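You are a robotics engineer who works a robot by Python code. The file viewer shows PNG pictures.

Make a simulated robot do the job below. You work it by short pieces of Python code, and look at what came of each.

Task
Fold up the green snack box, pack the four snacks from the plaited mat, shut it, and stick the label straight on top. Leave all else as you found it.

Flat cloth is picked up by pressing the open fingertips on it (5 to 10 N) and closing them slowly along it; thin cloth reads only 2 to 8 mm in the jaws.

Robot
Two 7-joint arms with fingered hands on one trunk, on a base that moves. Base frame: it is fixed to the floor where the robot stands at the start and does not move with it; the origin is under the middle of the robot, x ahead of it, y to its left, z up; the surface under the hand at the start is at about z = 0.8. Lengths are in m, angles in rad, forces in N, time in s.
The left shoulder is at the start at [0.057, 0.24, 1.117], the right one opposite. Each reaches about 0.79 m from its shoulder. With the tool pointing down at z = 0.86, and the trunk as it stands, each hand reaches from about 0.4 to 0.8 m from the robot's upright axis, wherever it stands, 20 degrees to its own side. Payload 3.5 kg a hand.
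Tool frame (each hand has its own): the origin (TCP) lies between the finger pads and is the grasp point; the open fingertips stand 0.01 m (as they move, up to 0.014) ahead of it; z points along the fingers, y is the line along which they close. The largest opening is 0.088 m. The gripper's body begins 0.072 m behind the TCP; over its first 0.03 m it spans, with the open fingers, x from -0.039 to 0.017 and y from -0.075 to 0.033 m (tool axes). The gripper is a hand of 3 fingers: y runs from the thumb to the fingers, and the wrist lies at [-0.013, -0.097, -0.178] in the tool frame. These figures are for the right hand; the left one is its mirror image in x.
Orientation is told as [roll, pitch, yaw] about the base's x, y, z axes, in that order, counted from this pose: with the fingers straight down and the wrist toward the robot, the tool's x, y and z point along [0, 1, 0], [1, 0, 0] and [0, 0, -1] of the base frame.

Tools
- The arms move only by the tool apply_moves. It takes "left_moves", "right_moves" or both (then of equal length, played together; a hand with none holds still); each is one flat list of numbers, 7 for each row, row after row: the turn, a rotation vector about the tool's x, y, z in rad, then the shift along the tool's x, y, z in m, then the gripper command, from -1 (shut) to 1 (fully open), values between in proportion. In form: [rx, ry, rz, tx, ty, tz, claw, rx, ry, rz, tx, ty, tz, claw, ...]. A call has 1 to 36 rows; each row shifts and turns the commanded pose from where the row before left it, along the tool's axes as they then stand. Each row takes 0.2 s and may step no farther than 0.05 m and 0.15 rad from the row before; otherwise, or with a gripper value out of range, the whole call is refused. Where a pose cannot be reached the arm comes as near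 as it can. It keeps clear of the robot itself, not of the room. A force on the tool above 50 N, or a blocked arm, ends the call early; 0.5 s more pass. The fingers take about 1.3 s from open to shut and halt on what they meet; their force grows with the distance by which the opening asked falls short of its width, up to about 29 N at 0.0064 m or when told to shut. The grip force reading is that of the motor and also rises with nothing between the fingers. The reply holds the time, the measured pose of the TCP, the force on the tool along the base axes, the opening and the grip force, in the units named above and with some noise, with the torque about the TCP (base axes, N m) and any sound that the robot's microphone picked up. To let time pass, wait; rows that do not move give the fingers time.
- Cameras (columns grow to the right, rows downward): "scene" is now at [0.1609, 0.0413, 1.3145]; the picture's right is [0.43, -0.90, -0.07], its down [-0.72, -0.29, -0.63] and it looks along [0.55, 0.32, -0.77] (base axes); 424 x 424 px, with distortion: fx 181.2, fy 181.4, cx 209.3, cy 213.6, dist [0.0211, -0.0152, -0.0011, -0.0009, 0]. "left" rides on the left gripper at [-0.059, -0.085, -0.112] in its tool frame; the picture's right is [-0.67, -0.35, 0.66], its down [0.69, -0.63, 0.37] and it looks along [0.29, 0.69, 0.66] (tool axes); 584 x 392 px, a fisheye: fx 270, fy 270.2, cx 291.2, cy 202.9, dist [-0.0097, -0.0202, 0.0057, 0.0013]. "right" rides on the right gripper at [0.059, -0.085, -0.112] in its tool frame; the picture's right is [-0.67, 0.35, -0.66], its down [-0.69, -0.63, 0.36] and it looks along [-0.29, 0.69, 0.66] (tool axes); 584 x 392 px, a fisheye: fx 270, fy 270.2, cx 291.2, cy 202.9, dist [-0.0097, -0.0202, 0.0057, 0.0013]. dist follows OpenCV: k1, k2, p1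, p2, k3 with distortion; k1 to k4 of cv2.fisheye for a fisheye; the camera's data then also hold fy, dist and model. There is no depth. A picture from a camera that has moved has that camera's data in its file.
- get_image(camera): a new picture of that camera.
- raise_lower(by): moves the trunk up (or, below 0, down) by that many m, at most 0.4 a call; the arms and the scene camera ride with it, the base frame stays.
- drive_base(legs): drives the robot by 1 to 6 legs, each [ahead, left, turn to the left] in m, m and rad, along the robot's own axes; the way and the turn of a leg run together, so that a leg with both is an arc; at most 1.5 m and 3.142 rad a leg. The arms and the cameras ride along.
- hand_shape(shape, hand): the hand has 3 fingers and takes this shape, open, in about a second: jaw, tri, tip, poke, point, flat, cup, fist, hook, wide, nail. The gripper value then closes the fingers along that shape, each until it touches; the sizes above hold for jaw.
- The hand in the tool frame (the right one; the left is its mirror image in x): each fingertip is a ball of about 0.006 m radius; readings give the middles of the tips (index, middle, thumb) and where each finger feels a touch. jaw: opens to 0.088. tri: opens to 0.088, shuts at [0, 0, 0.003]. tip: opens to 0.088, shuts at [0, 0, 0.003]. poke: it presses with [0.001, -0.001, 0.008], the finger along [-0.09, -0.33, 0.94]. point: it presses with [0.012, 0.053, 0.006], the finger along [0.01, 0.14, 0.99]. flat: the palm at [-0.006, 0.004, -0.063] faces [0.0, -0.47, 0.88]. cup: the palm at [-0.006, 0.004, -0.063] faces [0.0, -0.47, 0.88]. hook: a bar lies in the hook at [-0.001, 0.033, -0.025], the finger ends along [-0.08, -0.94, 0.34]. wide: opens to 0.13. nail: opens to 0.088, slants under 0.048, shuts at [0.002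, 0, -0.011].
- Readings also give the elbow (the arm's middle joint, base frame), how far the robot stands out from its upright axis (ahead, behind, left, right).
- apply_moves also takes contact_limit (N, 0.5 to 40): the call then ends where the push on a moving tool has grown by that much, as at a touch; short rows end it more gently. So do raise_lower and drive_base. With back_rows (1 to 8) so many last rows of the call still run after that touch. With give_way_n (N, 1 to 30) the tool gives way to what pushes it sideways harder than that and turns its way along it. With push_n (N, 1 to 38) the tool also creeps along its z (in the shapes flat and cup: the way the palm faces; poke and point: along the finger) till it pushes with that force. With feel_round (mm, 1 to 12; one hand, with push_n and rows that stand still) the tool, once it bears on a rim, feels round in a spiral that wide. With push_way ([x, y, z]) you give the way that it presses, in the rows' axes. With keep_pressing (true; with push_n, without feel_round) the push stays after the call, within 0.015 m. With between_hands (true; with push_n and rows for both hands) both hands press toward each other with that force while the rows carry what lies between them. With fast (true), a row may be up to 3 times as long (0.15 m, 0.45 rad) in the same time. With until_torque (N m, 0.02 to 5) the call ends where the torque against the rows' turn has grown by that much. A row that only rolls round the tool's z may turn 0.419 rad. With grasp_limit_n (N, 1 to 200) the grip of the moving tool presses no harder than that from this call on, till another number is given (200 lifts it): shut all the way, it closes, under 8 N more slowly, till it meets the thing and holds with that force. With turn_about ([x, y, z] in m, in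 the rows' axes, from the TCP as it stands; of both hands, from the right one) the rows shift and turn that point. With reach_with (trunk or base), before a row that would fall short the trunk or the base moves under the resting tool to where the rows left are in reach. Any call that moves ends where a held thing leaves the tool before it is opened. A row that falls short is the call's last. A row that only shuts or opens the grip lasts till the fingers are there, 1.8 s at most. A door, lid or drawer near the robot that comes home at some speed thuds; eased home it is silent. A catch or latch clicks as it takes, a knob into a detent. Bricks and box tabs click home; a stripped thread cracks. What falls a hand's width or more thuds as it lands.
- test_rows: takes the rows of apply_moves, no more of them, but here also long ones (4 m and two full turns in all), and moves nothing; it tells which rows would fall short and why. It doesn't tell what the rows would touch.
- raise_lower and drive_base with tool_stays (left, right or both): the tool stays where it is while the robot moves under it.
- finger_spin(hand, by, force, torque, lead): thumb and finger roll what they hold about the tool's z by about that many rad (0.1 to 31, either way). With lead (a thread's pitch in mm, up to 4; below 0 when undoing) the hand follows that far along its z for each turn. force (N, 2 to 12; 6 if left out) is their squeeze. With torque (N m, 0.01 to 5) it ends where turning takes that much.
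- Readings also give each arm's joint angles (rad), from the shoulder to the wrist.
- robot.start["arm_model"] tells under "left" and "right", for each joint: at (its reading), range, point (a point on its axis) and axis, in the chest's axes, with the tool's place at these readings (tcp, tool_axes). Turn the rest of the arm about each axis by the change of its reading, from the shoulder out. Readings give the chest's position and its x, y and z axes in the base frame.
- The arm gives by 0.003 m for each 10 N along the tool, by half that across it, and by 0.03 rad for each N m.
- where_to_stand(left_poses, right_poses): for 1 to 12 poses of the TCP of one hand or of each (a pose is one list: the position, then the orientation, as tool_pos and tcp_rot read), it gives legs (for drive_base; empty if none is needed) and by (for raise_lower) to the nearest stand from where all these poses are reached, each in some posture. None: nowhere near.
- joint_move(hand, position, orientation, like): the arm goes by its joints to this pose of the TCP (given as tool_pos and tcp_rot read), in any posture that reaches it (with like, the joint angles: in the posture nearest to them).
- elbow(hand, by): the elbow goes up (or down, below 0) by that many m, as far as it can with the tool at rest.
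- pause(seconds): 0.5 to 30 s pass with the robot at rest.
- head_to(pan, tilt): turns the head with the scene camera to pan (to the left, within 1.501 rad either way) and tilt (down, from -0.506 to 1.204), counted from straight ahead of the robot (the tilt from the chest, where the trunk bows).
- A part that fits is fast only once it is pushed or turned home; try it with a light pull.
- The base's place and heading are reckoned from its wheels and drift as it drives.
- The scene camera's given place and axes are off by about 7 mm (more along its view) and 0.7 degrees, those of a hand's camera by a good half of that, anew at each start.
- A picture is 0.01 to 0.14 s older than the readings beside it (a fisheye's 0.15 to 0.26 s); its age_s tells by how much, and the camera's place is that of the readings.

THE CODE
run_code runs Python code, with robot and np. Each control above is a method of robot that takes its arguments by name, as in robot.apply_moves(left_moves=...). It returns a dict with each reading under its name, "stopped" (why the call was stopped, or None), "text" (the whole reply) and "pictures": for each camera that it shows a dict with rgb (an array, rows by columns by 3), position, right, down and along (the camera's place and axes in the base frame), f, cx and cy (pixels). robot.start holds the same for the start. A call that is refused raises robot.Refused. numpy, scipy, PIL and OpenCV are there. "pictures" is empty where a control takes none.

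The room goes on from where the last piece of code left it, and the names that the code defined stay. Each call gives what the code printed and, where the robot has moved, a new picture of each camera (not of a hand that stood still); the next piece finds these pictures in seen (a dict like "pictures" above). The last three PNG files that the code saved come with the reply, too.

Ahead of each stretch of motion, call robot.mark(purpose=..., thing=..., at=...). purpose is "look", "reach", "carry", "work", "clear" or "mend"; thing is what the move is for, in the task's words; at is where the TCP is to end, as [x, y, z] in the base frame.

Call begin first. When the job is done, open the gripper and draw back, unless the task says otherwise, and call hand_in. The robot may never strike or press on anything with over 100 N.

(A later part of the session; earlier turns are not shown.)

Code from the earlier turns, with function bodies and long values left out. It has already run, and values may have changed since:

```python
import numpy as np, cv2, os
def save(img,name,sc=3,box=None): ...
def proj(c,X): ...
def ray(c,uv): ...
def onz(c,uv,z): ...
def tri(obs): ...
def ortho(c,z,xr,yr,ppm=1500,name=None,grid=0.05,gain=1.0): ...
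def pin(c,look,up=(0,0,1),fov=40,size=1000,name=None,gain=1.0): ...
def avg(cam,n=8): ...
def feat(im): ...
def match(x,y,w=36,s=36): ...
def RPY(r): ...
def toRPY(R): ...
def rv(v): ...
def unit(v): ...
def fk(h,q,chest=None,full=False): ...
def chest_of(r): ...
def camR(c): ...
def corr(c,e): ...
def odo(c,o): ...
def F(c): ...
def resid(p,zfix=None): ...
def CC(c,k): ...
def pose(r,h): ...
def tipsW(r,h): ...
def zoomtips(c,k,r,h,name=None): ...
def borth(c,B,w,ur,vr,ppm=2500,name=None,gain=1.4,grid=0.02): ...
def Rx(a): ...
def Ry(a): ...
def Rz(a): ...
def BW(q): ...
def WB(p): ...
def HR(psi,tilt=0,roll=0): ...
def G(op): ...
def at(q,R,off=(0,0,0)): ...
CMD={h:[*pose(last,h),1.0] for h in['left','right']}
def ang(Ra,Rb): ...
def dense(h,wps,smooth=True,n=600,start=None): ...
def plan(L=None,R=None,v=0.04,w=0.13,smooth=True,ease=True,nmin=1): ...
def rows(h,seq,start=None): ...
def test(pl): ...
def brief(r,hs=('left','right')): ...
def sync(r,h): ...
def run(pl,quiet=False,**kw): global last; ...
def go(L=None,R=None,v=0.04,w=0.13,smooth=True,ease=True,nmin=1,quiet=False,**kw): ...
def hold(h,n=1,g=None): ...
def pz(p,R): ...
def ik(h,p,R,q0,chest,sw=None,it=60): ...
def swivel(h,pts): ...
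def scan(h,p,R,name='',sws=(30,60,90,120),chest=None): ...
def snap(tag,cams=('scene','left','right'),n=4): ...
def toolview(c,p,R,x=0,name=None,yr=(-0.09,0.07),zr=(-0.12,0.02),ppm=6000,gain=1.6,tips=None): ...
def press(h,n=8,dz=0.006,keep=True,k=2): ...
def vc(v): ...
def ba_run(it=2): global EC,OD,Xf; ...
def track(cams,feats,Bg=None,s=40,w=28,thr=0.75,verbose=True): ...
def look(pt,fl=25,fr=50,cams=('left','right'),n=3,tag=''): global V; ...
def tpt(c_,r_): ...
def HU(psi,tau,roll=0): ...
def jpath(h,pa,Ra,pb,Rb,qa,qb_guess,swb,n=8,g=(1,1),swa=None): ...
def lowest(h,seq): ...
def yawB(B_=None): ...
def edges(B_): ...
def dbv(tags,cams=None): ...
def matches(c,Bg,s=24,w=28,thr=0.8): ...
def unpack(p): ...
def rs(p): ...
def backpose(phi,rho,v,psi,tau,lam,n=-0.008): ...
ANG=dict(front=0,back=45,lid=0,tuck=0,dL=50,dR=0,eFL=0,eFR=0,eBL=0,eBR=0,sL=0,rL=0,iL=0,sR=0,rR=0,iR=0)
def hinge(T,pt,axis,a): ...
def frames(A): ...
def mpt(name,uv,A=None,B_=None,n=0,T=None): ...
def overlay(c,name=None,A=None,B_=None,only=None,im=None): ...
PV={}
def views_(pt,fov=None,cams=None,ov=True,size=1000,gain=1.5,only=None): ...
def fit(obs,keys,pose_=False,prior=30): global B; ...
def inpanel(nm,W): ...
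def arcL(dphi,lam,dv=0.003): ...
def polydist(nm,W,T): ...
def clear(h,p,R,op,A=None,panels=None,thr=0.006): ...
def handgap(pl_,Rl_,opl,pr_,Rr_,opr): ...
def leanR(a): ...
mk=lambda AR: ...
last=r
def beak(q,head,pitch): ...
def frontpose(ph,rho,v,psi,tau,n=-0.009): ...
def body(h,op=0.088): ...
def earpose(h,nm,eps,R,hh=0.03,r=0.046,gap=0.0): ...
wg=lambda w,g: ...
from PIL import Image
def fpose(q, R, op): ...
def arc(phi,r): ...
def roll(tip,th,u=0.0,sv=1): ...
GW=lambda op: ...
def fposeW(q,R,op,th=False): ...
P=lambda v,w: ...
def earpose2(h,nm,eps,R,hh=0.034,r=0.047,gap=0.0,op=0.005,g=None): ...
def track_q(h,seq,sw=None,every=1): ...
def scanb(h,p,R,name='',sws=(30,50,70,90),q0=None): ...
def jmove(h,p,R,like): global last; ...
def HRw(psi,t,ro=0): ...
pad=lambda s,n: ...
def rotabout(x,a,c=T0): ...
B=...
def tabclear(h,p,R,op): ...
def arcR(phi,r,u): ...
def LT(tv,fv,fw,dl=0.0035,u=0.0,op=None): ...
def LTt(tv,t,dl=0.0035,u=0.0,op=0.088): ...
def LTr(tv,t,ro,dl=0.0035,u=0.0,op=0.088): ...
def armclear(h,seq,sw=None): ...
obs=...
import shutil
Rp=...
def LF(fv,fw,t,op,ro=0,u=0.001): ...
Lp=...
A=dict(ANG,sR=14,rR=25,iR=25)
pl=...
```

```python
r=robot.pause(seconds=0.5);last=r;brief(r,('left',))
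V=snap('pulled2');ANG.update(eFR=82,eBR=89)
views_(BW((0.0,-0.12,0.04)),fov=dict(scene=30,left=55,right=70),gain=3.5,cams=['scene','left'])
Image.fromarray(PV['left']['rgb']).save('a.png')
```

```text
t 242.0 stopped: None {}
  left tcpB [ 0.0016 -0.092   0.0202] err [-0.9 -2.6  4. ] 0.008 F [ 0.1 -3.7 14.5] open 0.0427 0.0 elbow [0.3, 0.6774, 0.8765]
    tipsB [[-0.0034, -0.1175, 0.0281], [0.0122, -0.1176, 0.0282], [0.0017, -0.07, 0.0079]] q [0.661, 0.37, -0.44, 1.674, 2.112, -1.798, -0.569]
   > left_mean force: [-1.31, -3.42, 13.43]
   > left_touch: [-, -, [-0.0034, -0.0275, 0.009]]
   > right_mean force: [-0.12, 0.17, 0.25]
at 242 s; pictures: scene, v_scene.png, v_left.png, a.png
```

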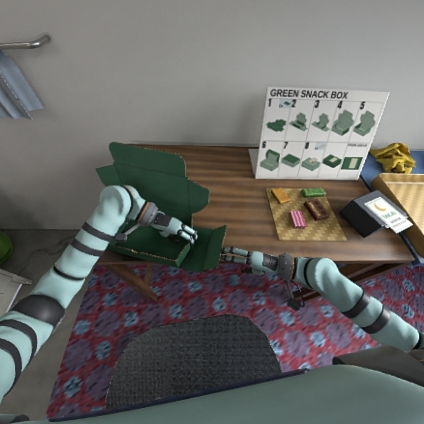

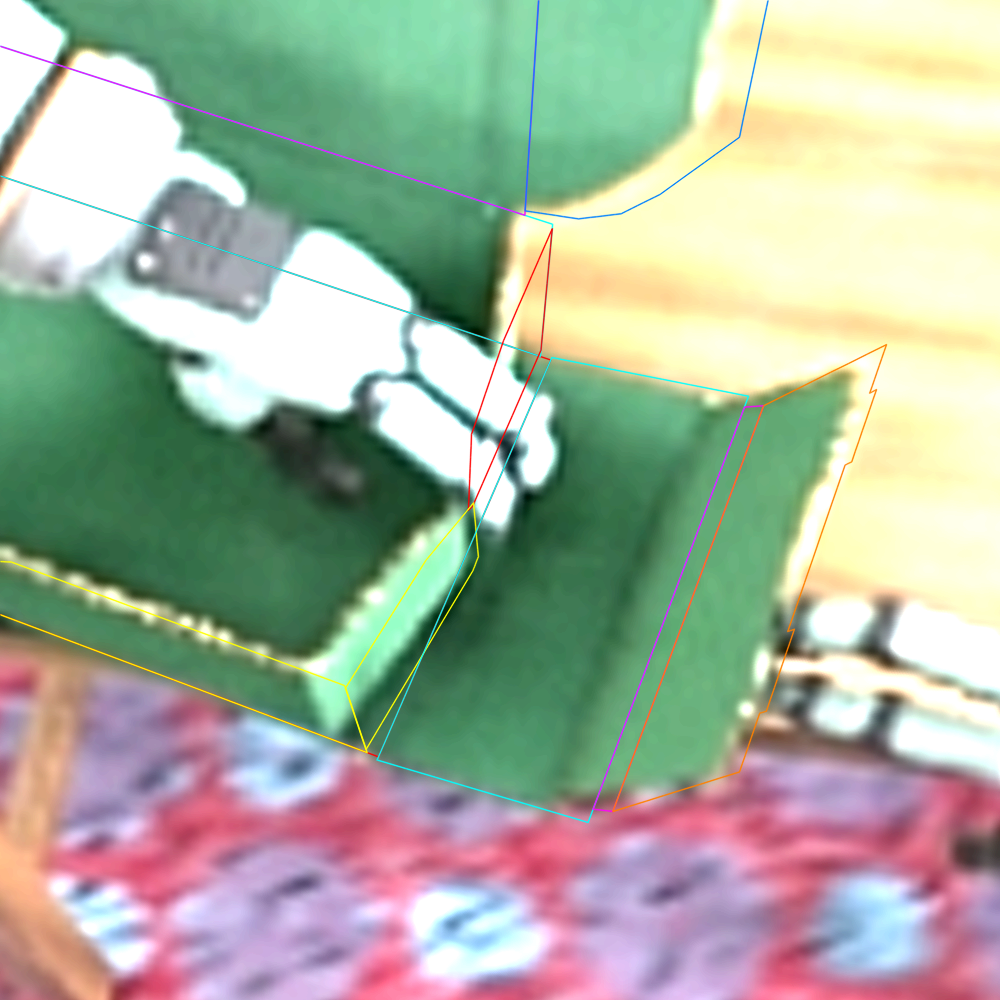

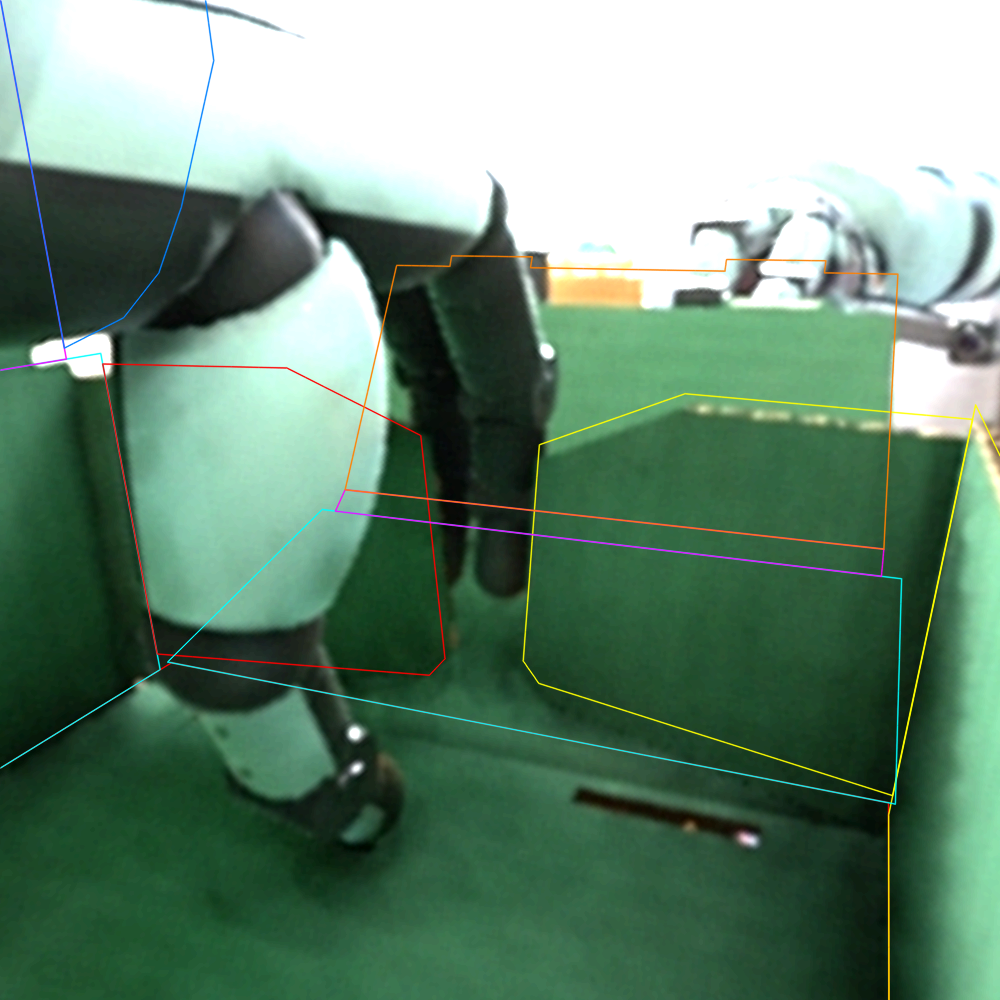

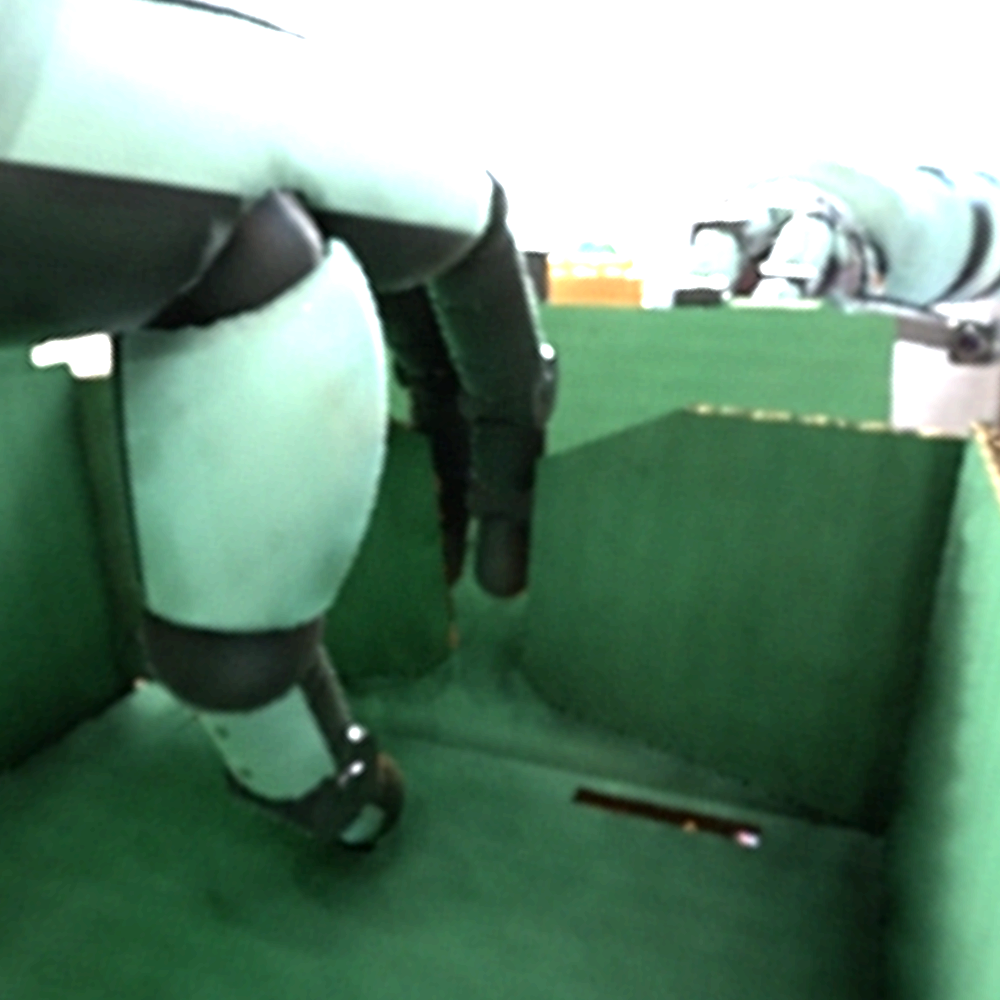

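```python
obs=[('left','base',(-0.022,-0.103),(575,795)),('left','base',(-0.051,-0.103),(760,834)),('left','base',(-0.07,-0.108),(885,833)),('left','base',(0.07,-0.108),(138,682)),('left','front',(-0.135,-0.1065),(975,425)),('left','eFR',(-0.1305,-0.147),(685,408)),('left','eFR',(-0.118,-0.1715),(540,458)),('left','eFR',(-0.077,-0.1715),(524,665)),('left','eBR',(0.077,-0.1715),(455,645)),('left','iR',(-0.064,-0.2455),(893,315)),
('scene','back',(0.135,-0.098),(492,208)),('scene','front',(-0.135,-0.1065),(310,672)),('scene','sR',(0.071,-0.175),(712,400)),('scene','sR',(-0.071,-0.175),(555,803)),('scene','iR',(0.064,-0.2455),(860,370))]
fit(obs,['sR','rR','iR','eFR','eBR','front','back'],pose_=True,prior=12)
print(WB(tipsW(last,'left')),WB(tipsW(last,'right')),inpanel('iR',tipsW(last,'right')),'\n',inpanel('eBR',tipsW(last,'left')),'\n',inpanel('eFR',tipsW(last,'left')))
for nm,s in(('eFR',-1),('eBR',1)): print(nm,WB(mpt(nm,[(s*0.118,-0.1715),(s*0.077,-0.1715),(s*0.0735,-0.168)])))
views_(BW((0.0,-0.12,0.04)),fov=dict(scene=30,left=55,right=70),gain=3.5,cams=['scene','left'])
```

```text
{'sR': np.float64(8.1), 'rR': np.float64(22.6), 'iR': np.float64(29.6), 'eFR': np.float64(75.8), 'eBR': np.float64(73.6), 'front': np.float64(87.0), 'back': np.float64(85.4)} [0.4906 0.4663 0.802 ] -21.3 res mm [0.7 0.7 2.5 1.3 1.3 1.  0.8 1.5 0.6 0.8 0.2 0.2 2.2 4.8 3.4]
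[[-0.0029 -0.1272  0.0281]
 [ 0.0127 -0.1272  0.0282]
 [ 0.0022 -0.0797  0.0079]] [[-0.0339 -0.2155  0.0561]
 [-0.0192 -0.2156  0.0553]
 [-0.0313 -0.287  -0.0153]] [[-0.0339 -0.2371 -0.0091]
 [-0.0192 -0.2364 -0.0095]
 [-0.0313 -0.2104 -0.1066]] 
 [[ 0.0921 -0.1842  0.0013]
 [ 0.0935 -0.1693 -0.0032]
 [ 0.0724 -0.1644  0.045 ]] 
 [[-0.0946 -0.178  -0.0033]
 [-0.0939 -0.1931  0.0005]
 [-0.0742 -0.1703  0.0438]]
eFR [[-0.0095 -0.1224  0.0512]
 [-0.0074 -0.1224  0.0102]
 [-0.0106 -0.1215  0.0066]]
eBR [[ 0.0117 -0.1248  0.0529]
 [ 0.0084 -0.1248  0.012 ]
 [ 0.0115 -0.1238  0.0083]]
at 242 s; pictures: v_scene.png, v_left.png
```

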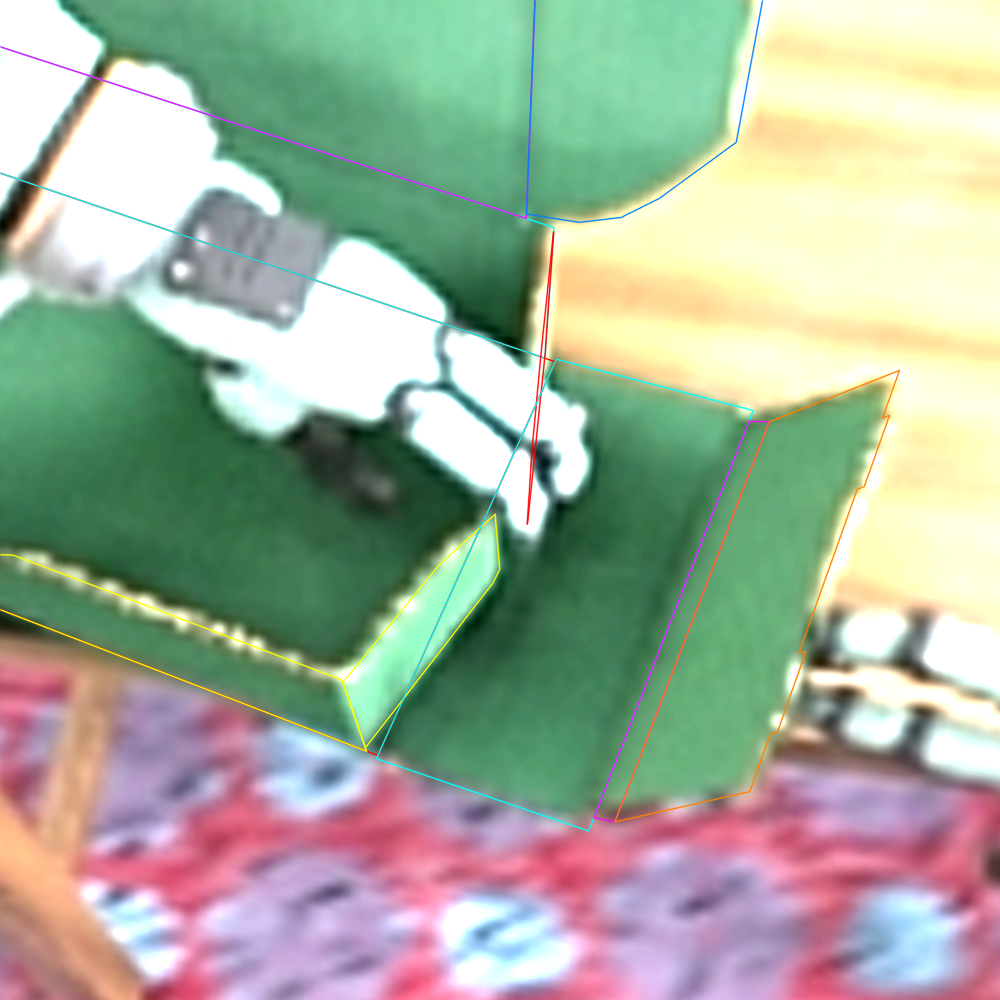

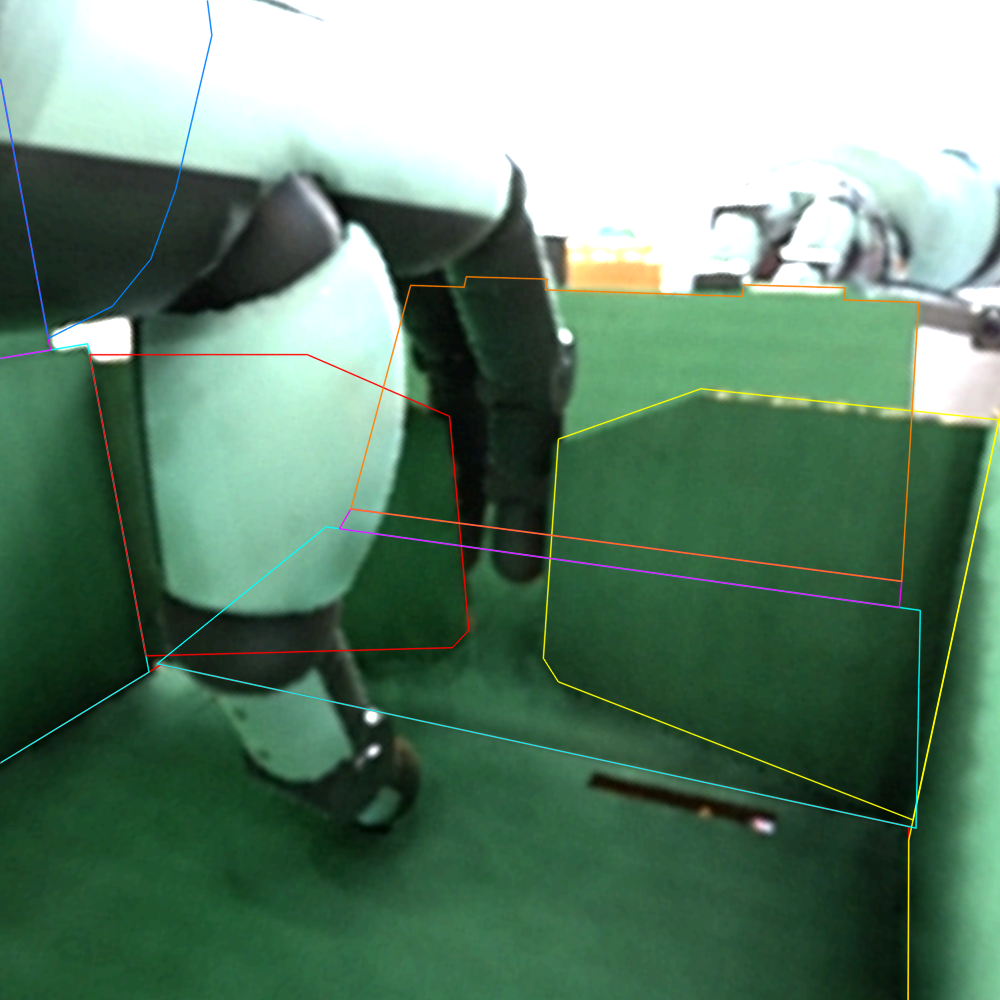

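```python
sync(last,'left')
Lp=[LT(-0.073,-0.131,0.031,dl=-0.004,u=0.002),LT(-0.066,-0.137,0.032,dl=-0.006,u=0.002),LT(-0.058,-0.141,0.030,dl=-0.006,u=0.001),LT(-0.057,-0.141,0.028,dl=-0.005,u=-0.002),LT(-0.057,-0.141,0.028,dl=-0.002,u=-0.002),LT(-0.057,-0.141,0.028,dl=0.0008,u=-0.002)]
gg=Lp[2][2];Lp=Lp[:3]+[(p,R,gg) for p,R,_ in Lp[3:]]
print([round((g+1)*44,1) for _,_,g in Lp])
Rp=plan(R=[fposeW((-0.022,-0.198,0.062),HR(88,45),0.088),fposeW((-0.016,-0.182,0.070),HR(89,44),0.088),fposeW((-0.012,-0.169,0.074),HR(90,42),0.088)],v=0.012)['right']
print([tabclear('right',p,R,0.088) for p,R,g in Rp])
pl={'left':pad(Lp,len(Rp)+len(Lp)+1),'right':hold('right',len(Lp)+1)+Rp}
robot.mark(purpose='mend',thing='green snack box: right ears',at=pl['left'][-1][0].tolist())
r=run(pl)
V=snap('loaded');ANG.update(sR=22,rR=42,iR=43)
views_(BW((0.0,-0.12,0.04)),fov=dict(scene=30,left=55,right=70),gain=3.2)
```

```text
[50.7, 63.1, 73.9, 73.9, 73.9, 73.9]
['thumb 18', 'thumb 13', 'thumb 7', 'thumb 2', 'thumb 0', 'thumb 3', 'thumb 4']
t 245.3 stopped: None {}
  left tcpB [-0.0014 -0.0933  0.0201] err [2.4 4.4 2.3] 0.03 F [ 0.6  7.4 21.4] open 0.0736 0.0 elbow [0.3111, 0.6888, 0.8915]
    tipsB [[-0.0066, -0.135, 0.0277], [0.008, -0.1357, 0.0276], [-0.0009, -0.0507, 0.0073]] q [0.719, 0.421, -0.515, 1.742, 2.03, -1.817, -0.435]
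  right tcpB [-0.0117 -0.207   0.0414] err [ 0.5  0.3 -0.6] 0.003 F [-0.  -1.3  0.3] open 0.0883 0.0 elbow [0.144, -0.1082, 0.9222]
    tipsB [[-0.0164, -0.1686, 0.0725], [-0.0022, -0.1684, 0.072], [-0.0109, -0.2418, 0.0081]] q [0.105, 0.934, -0.499, 2.269, 1.799, -0.468, -0.859]
   > left_touch: [-, -, [-0.0039, -0.05, 0.0083]]
   > right_touch: [-, [-0.007, 0.0509, 0.0104], -]
   > left joints allow a turn about the tool's z of: [3.665, -2.094]
   > right joints allow a turn about the tool's z of: [0.175, -3.665]
at 245 s; pictures: scene, right, left, v_scene.png, v_left.png, v_right.png
```

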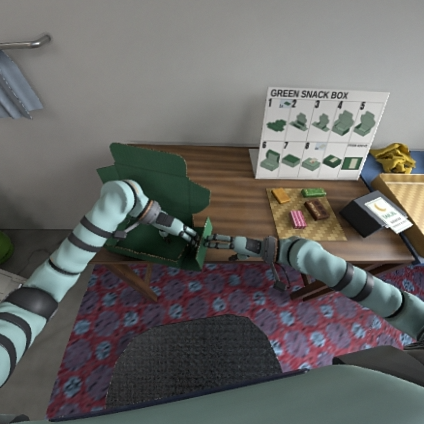

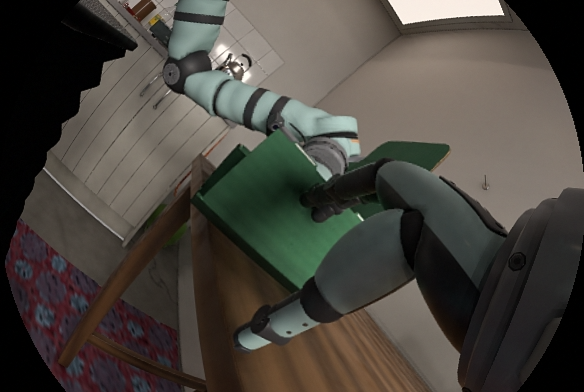

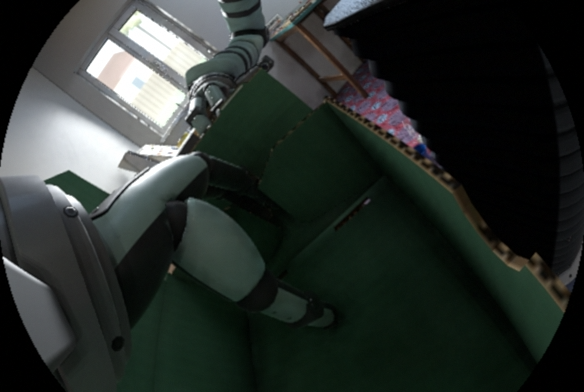

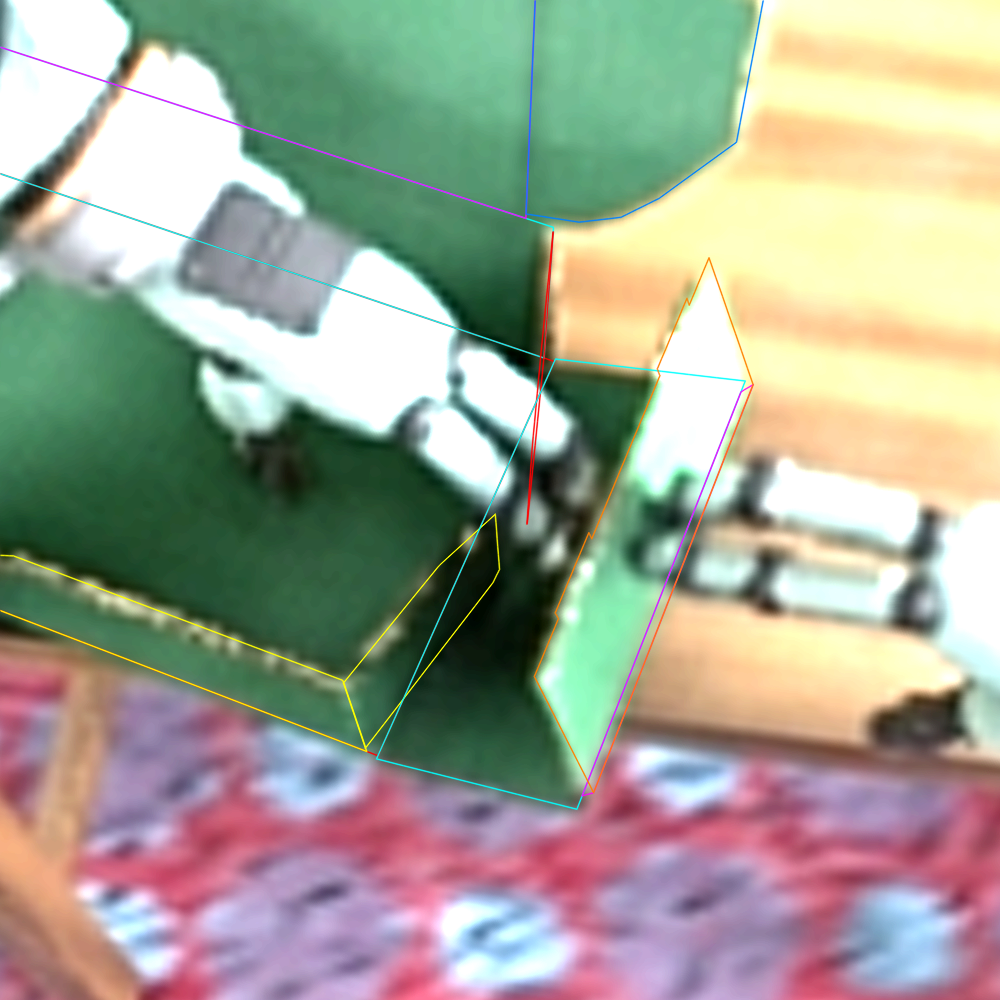

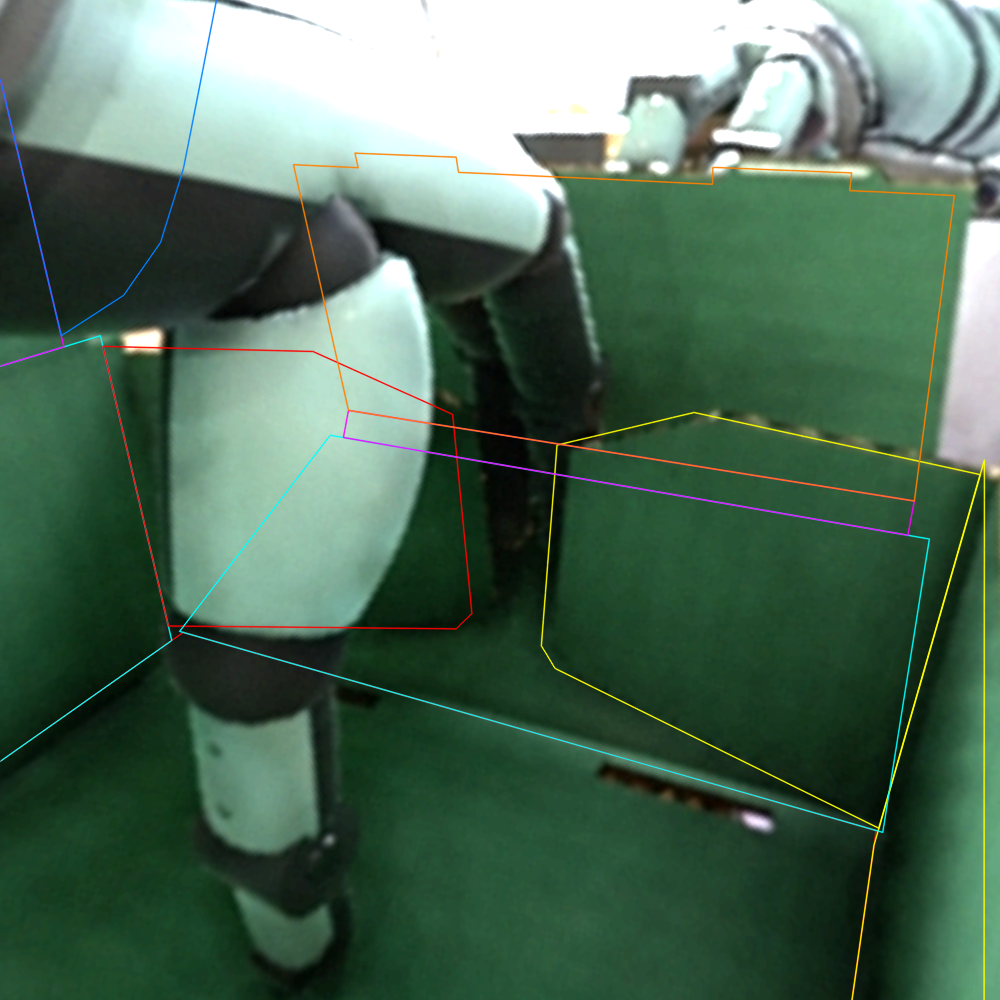

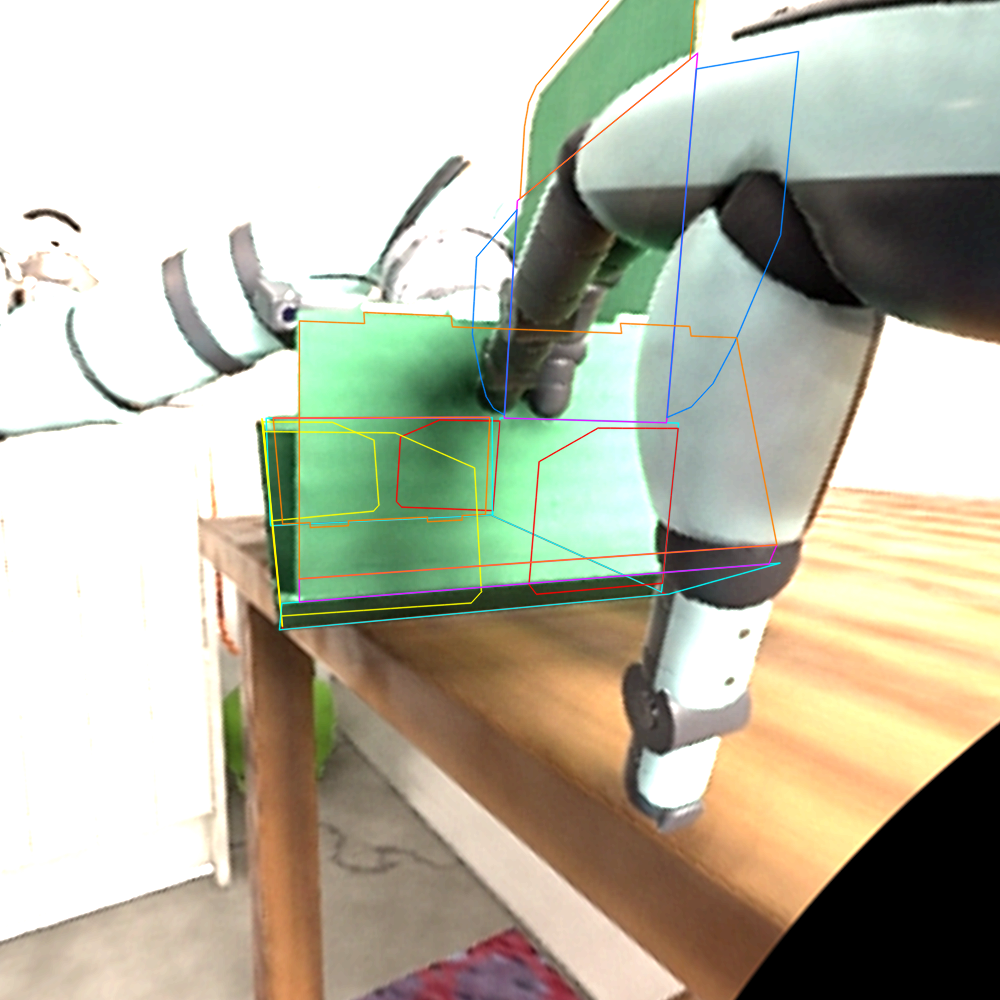

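```python
p,R,g=CMD['left'];op0=(g+1)*0.044;th=p+R@[0,-(op0/2+0.006),0.002]
Lp=[]
for k in range(1,6):
    op=op0-0.0045*k;Rk=B[1]@Rx(-0.95*k)@B[1].T@R
    Lp.append((th+[0,0,0.0005*k]-Rk@[0,-(op/2+0.006),0.002],Rk,G(op)))
    print(np.round(WB(Lp[-1][0]+Rk@[0,op/2+0.006,0.003]),4),round(op,4))
Rp=hold('right',2)+[fposeW(q,HR(90,42),0.088) for q in((-0.011,-0.166,0.077),(-0.010,-0.162,0.081),(-0.009,-0.158,0.084),(-0.008,-0.156,0.085))]
pl={'left':pad(Lp,len(Rp)),'right':Rp}
robot.mark(purpose='mend',thing='green snack box: right ears',at=pl['left'][-1][0].tolist())
r=run(pl)
r=robot.pause(seconds=0.5);last=r;brief(r)
V=snap('pulled3');ANG.update(sR=35,rR=38,iR=38,eFR=92,eBR=88)
views_(BW((0.0,-0.12,0.04)),fov=dict(scene=30,left=55,right=70),gain=3.2)
```

```text
[-0.002  -0.1358  0.0271] 0.0694
[-0.002  -0.1311  0.0276] 0.0649
[-0.002  -0.1264  0.0279] 0.0604
[-0.002  -0.1218  0.028 ] 0.0559
[-0.002  -0.1172  0.028 ] 0.0514
t 247.0 stopped: None {}
  left tcpB [-0.001  -0.0857  0.0194] err [ 1.2  0.4 -0.3] 0.009 F [ 0.2 -1.2  9.8] open 0.0492 0.0 elbow [0.3012, 0.6923, 0.8824]
    tipsB [[-0.0058, -0.1173, 0.0278], [0.0083, -0.1171, 0.028], [-0.0023, -0.0604, 0.0081]] q [0.677, 0.422, -0.459, 1.691, 2.126, -1.81, -0.545]
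  right tcpB [-0.0078 -0.1955  0.0539] err [-0.2 -1.   0.9] 0.003 F [-0.7 -0.6  0.3] open 0.0886 0.1 elbow [0.1602, -0.1092, 0.924]
    tipsB [[-0.0125, -0.1571, 0.085], [0.0019, -0.1572, 0.0845], [-0.0073, -0.2322, 0.0191]] q [0.173, 0.941, -0.532, 2.283, 1.688, -0.449, -0.716]
   > left_touch: [-, -, [-0.004, -0.0289, 0.0093]]
   > left joints allow a turn about the tool's z of: [3.491, -2.269]
   > right joints allow a turn about the tool's z of: [0.0, -3.84]
t 247.6 stopped: None {}
  left tcpB [-0.0013 -0.0864  0.0204] err [ 0.7 -0.2  0.7] 0.009 F [-0.7 -4.7 14.3] open 0.0554 0.1 elbow [0.3034, 0.6919, 0.8837]
    tipsB [[-0.0061, -0.1181, 0.0287], [0.008, -0.1178, 0.0289], [-0.002, -0.0574, 0.0079]] q [0.679, 0.422, -0.461, 1.695, 2.126, -1.808, -0.538]
  right tcpB [-0.0078 -0.1958  0.0538] err [-0.3 -1.2  0.8] 0.003 F [-0.3 -0.1  0.6] open 0.0886 0.1 elbow [0.1655, -0.1062, 0.9239]
    tipsB [[-0.0125, -0.1574, 0.0849], [0.0019, -0.1574, 0.0844], [-0.0073, -0.2324, 0.019]] q [0.175, 0.939, -0.532, 2.281, 1.688, -0.449, -0.716]
   > left_mean force: [-2.01, -4.1, 13.53]
   > left_touch: [-, -, [-0.0031, -0.0342, 0.0088]]
   > right_mean force: [0.14, 0.3, 0.05]
at 248 s; pictures: scene, right, left, v_scene.png, v_left.png, v_right.png
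```

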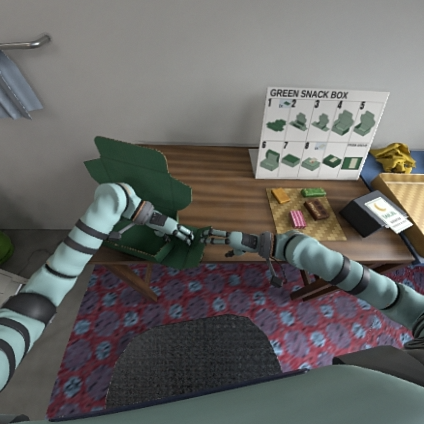

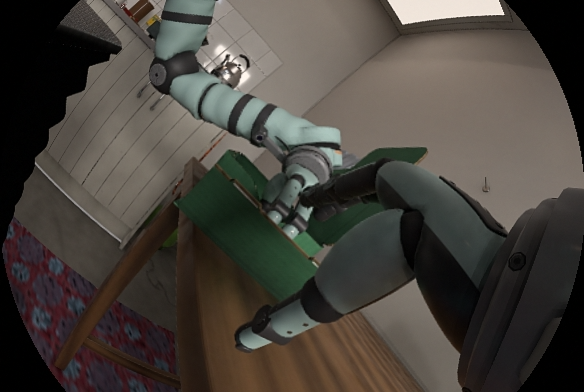

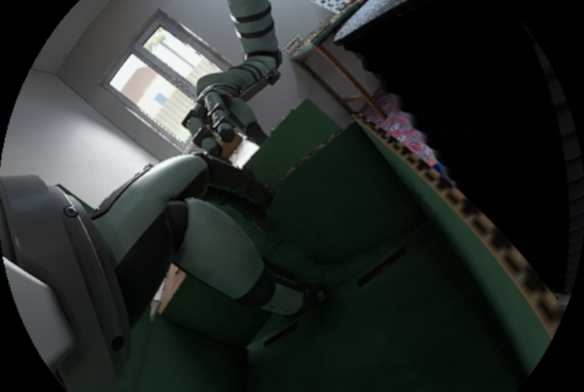

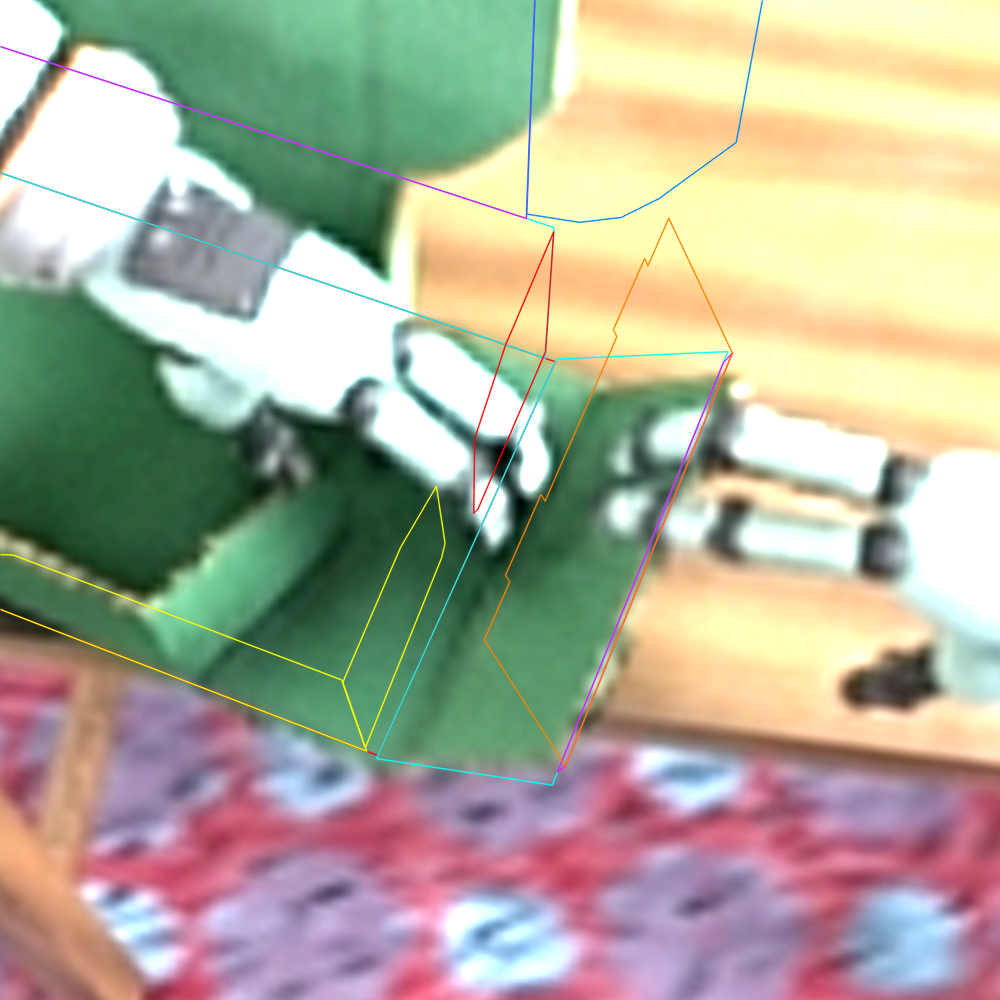

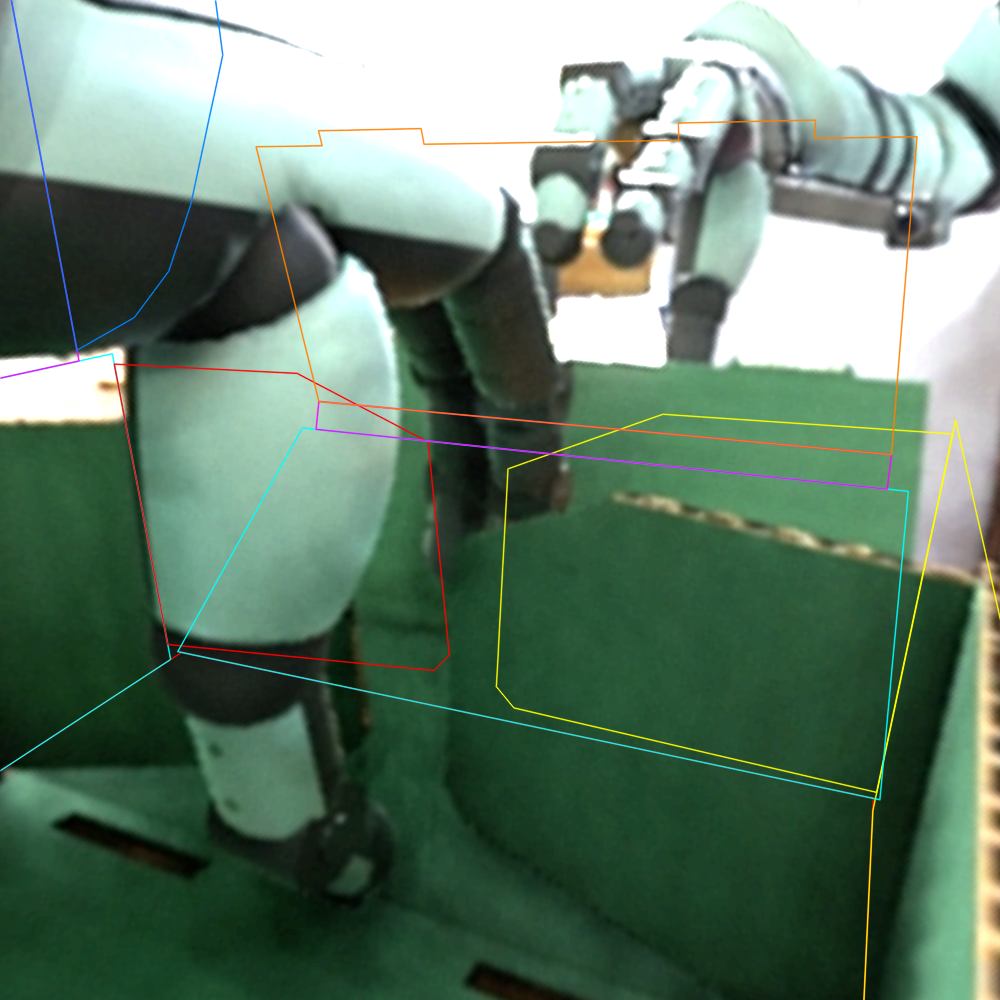

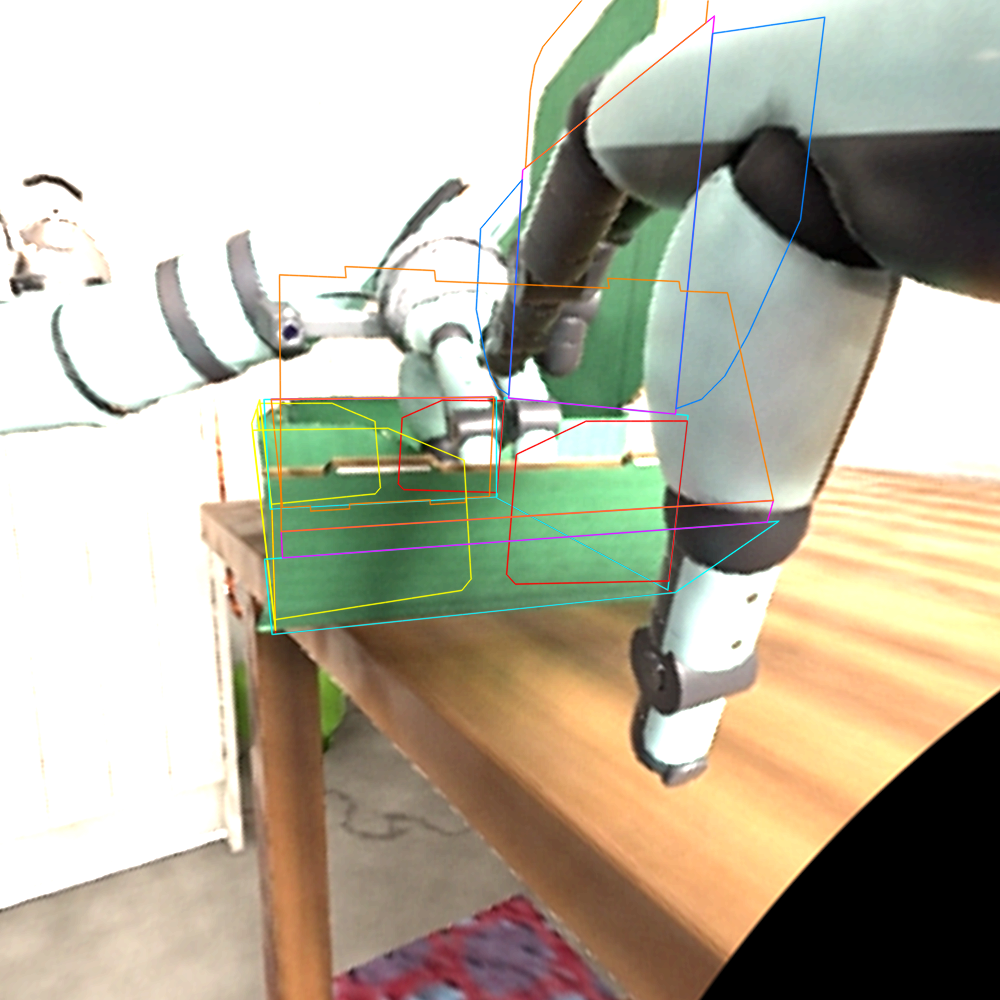

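```python
import inspect
B=(B[0]+B[1]@np.array([0,0.05,0]),B[1]);ANG.update(sR=8,rR=25,iR=25,eFR=76,eBR=74)
V=snap('refit')
views_(BW((0,-0.08,0.03)),fov=dict(scene=45,left=85,right=85))
```

```text
at 248 s; pictures: v_scene.png, v_left.png, v_right.png
```

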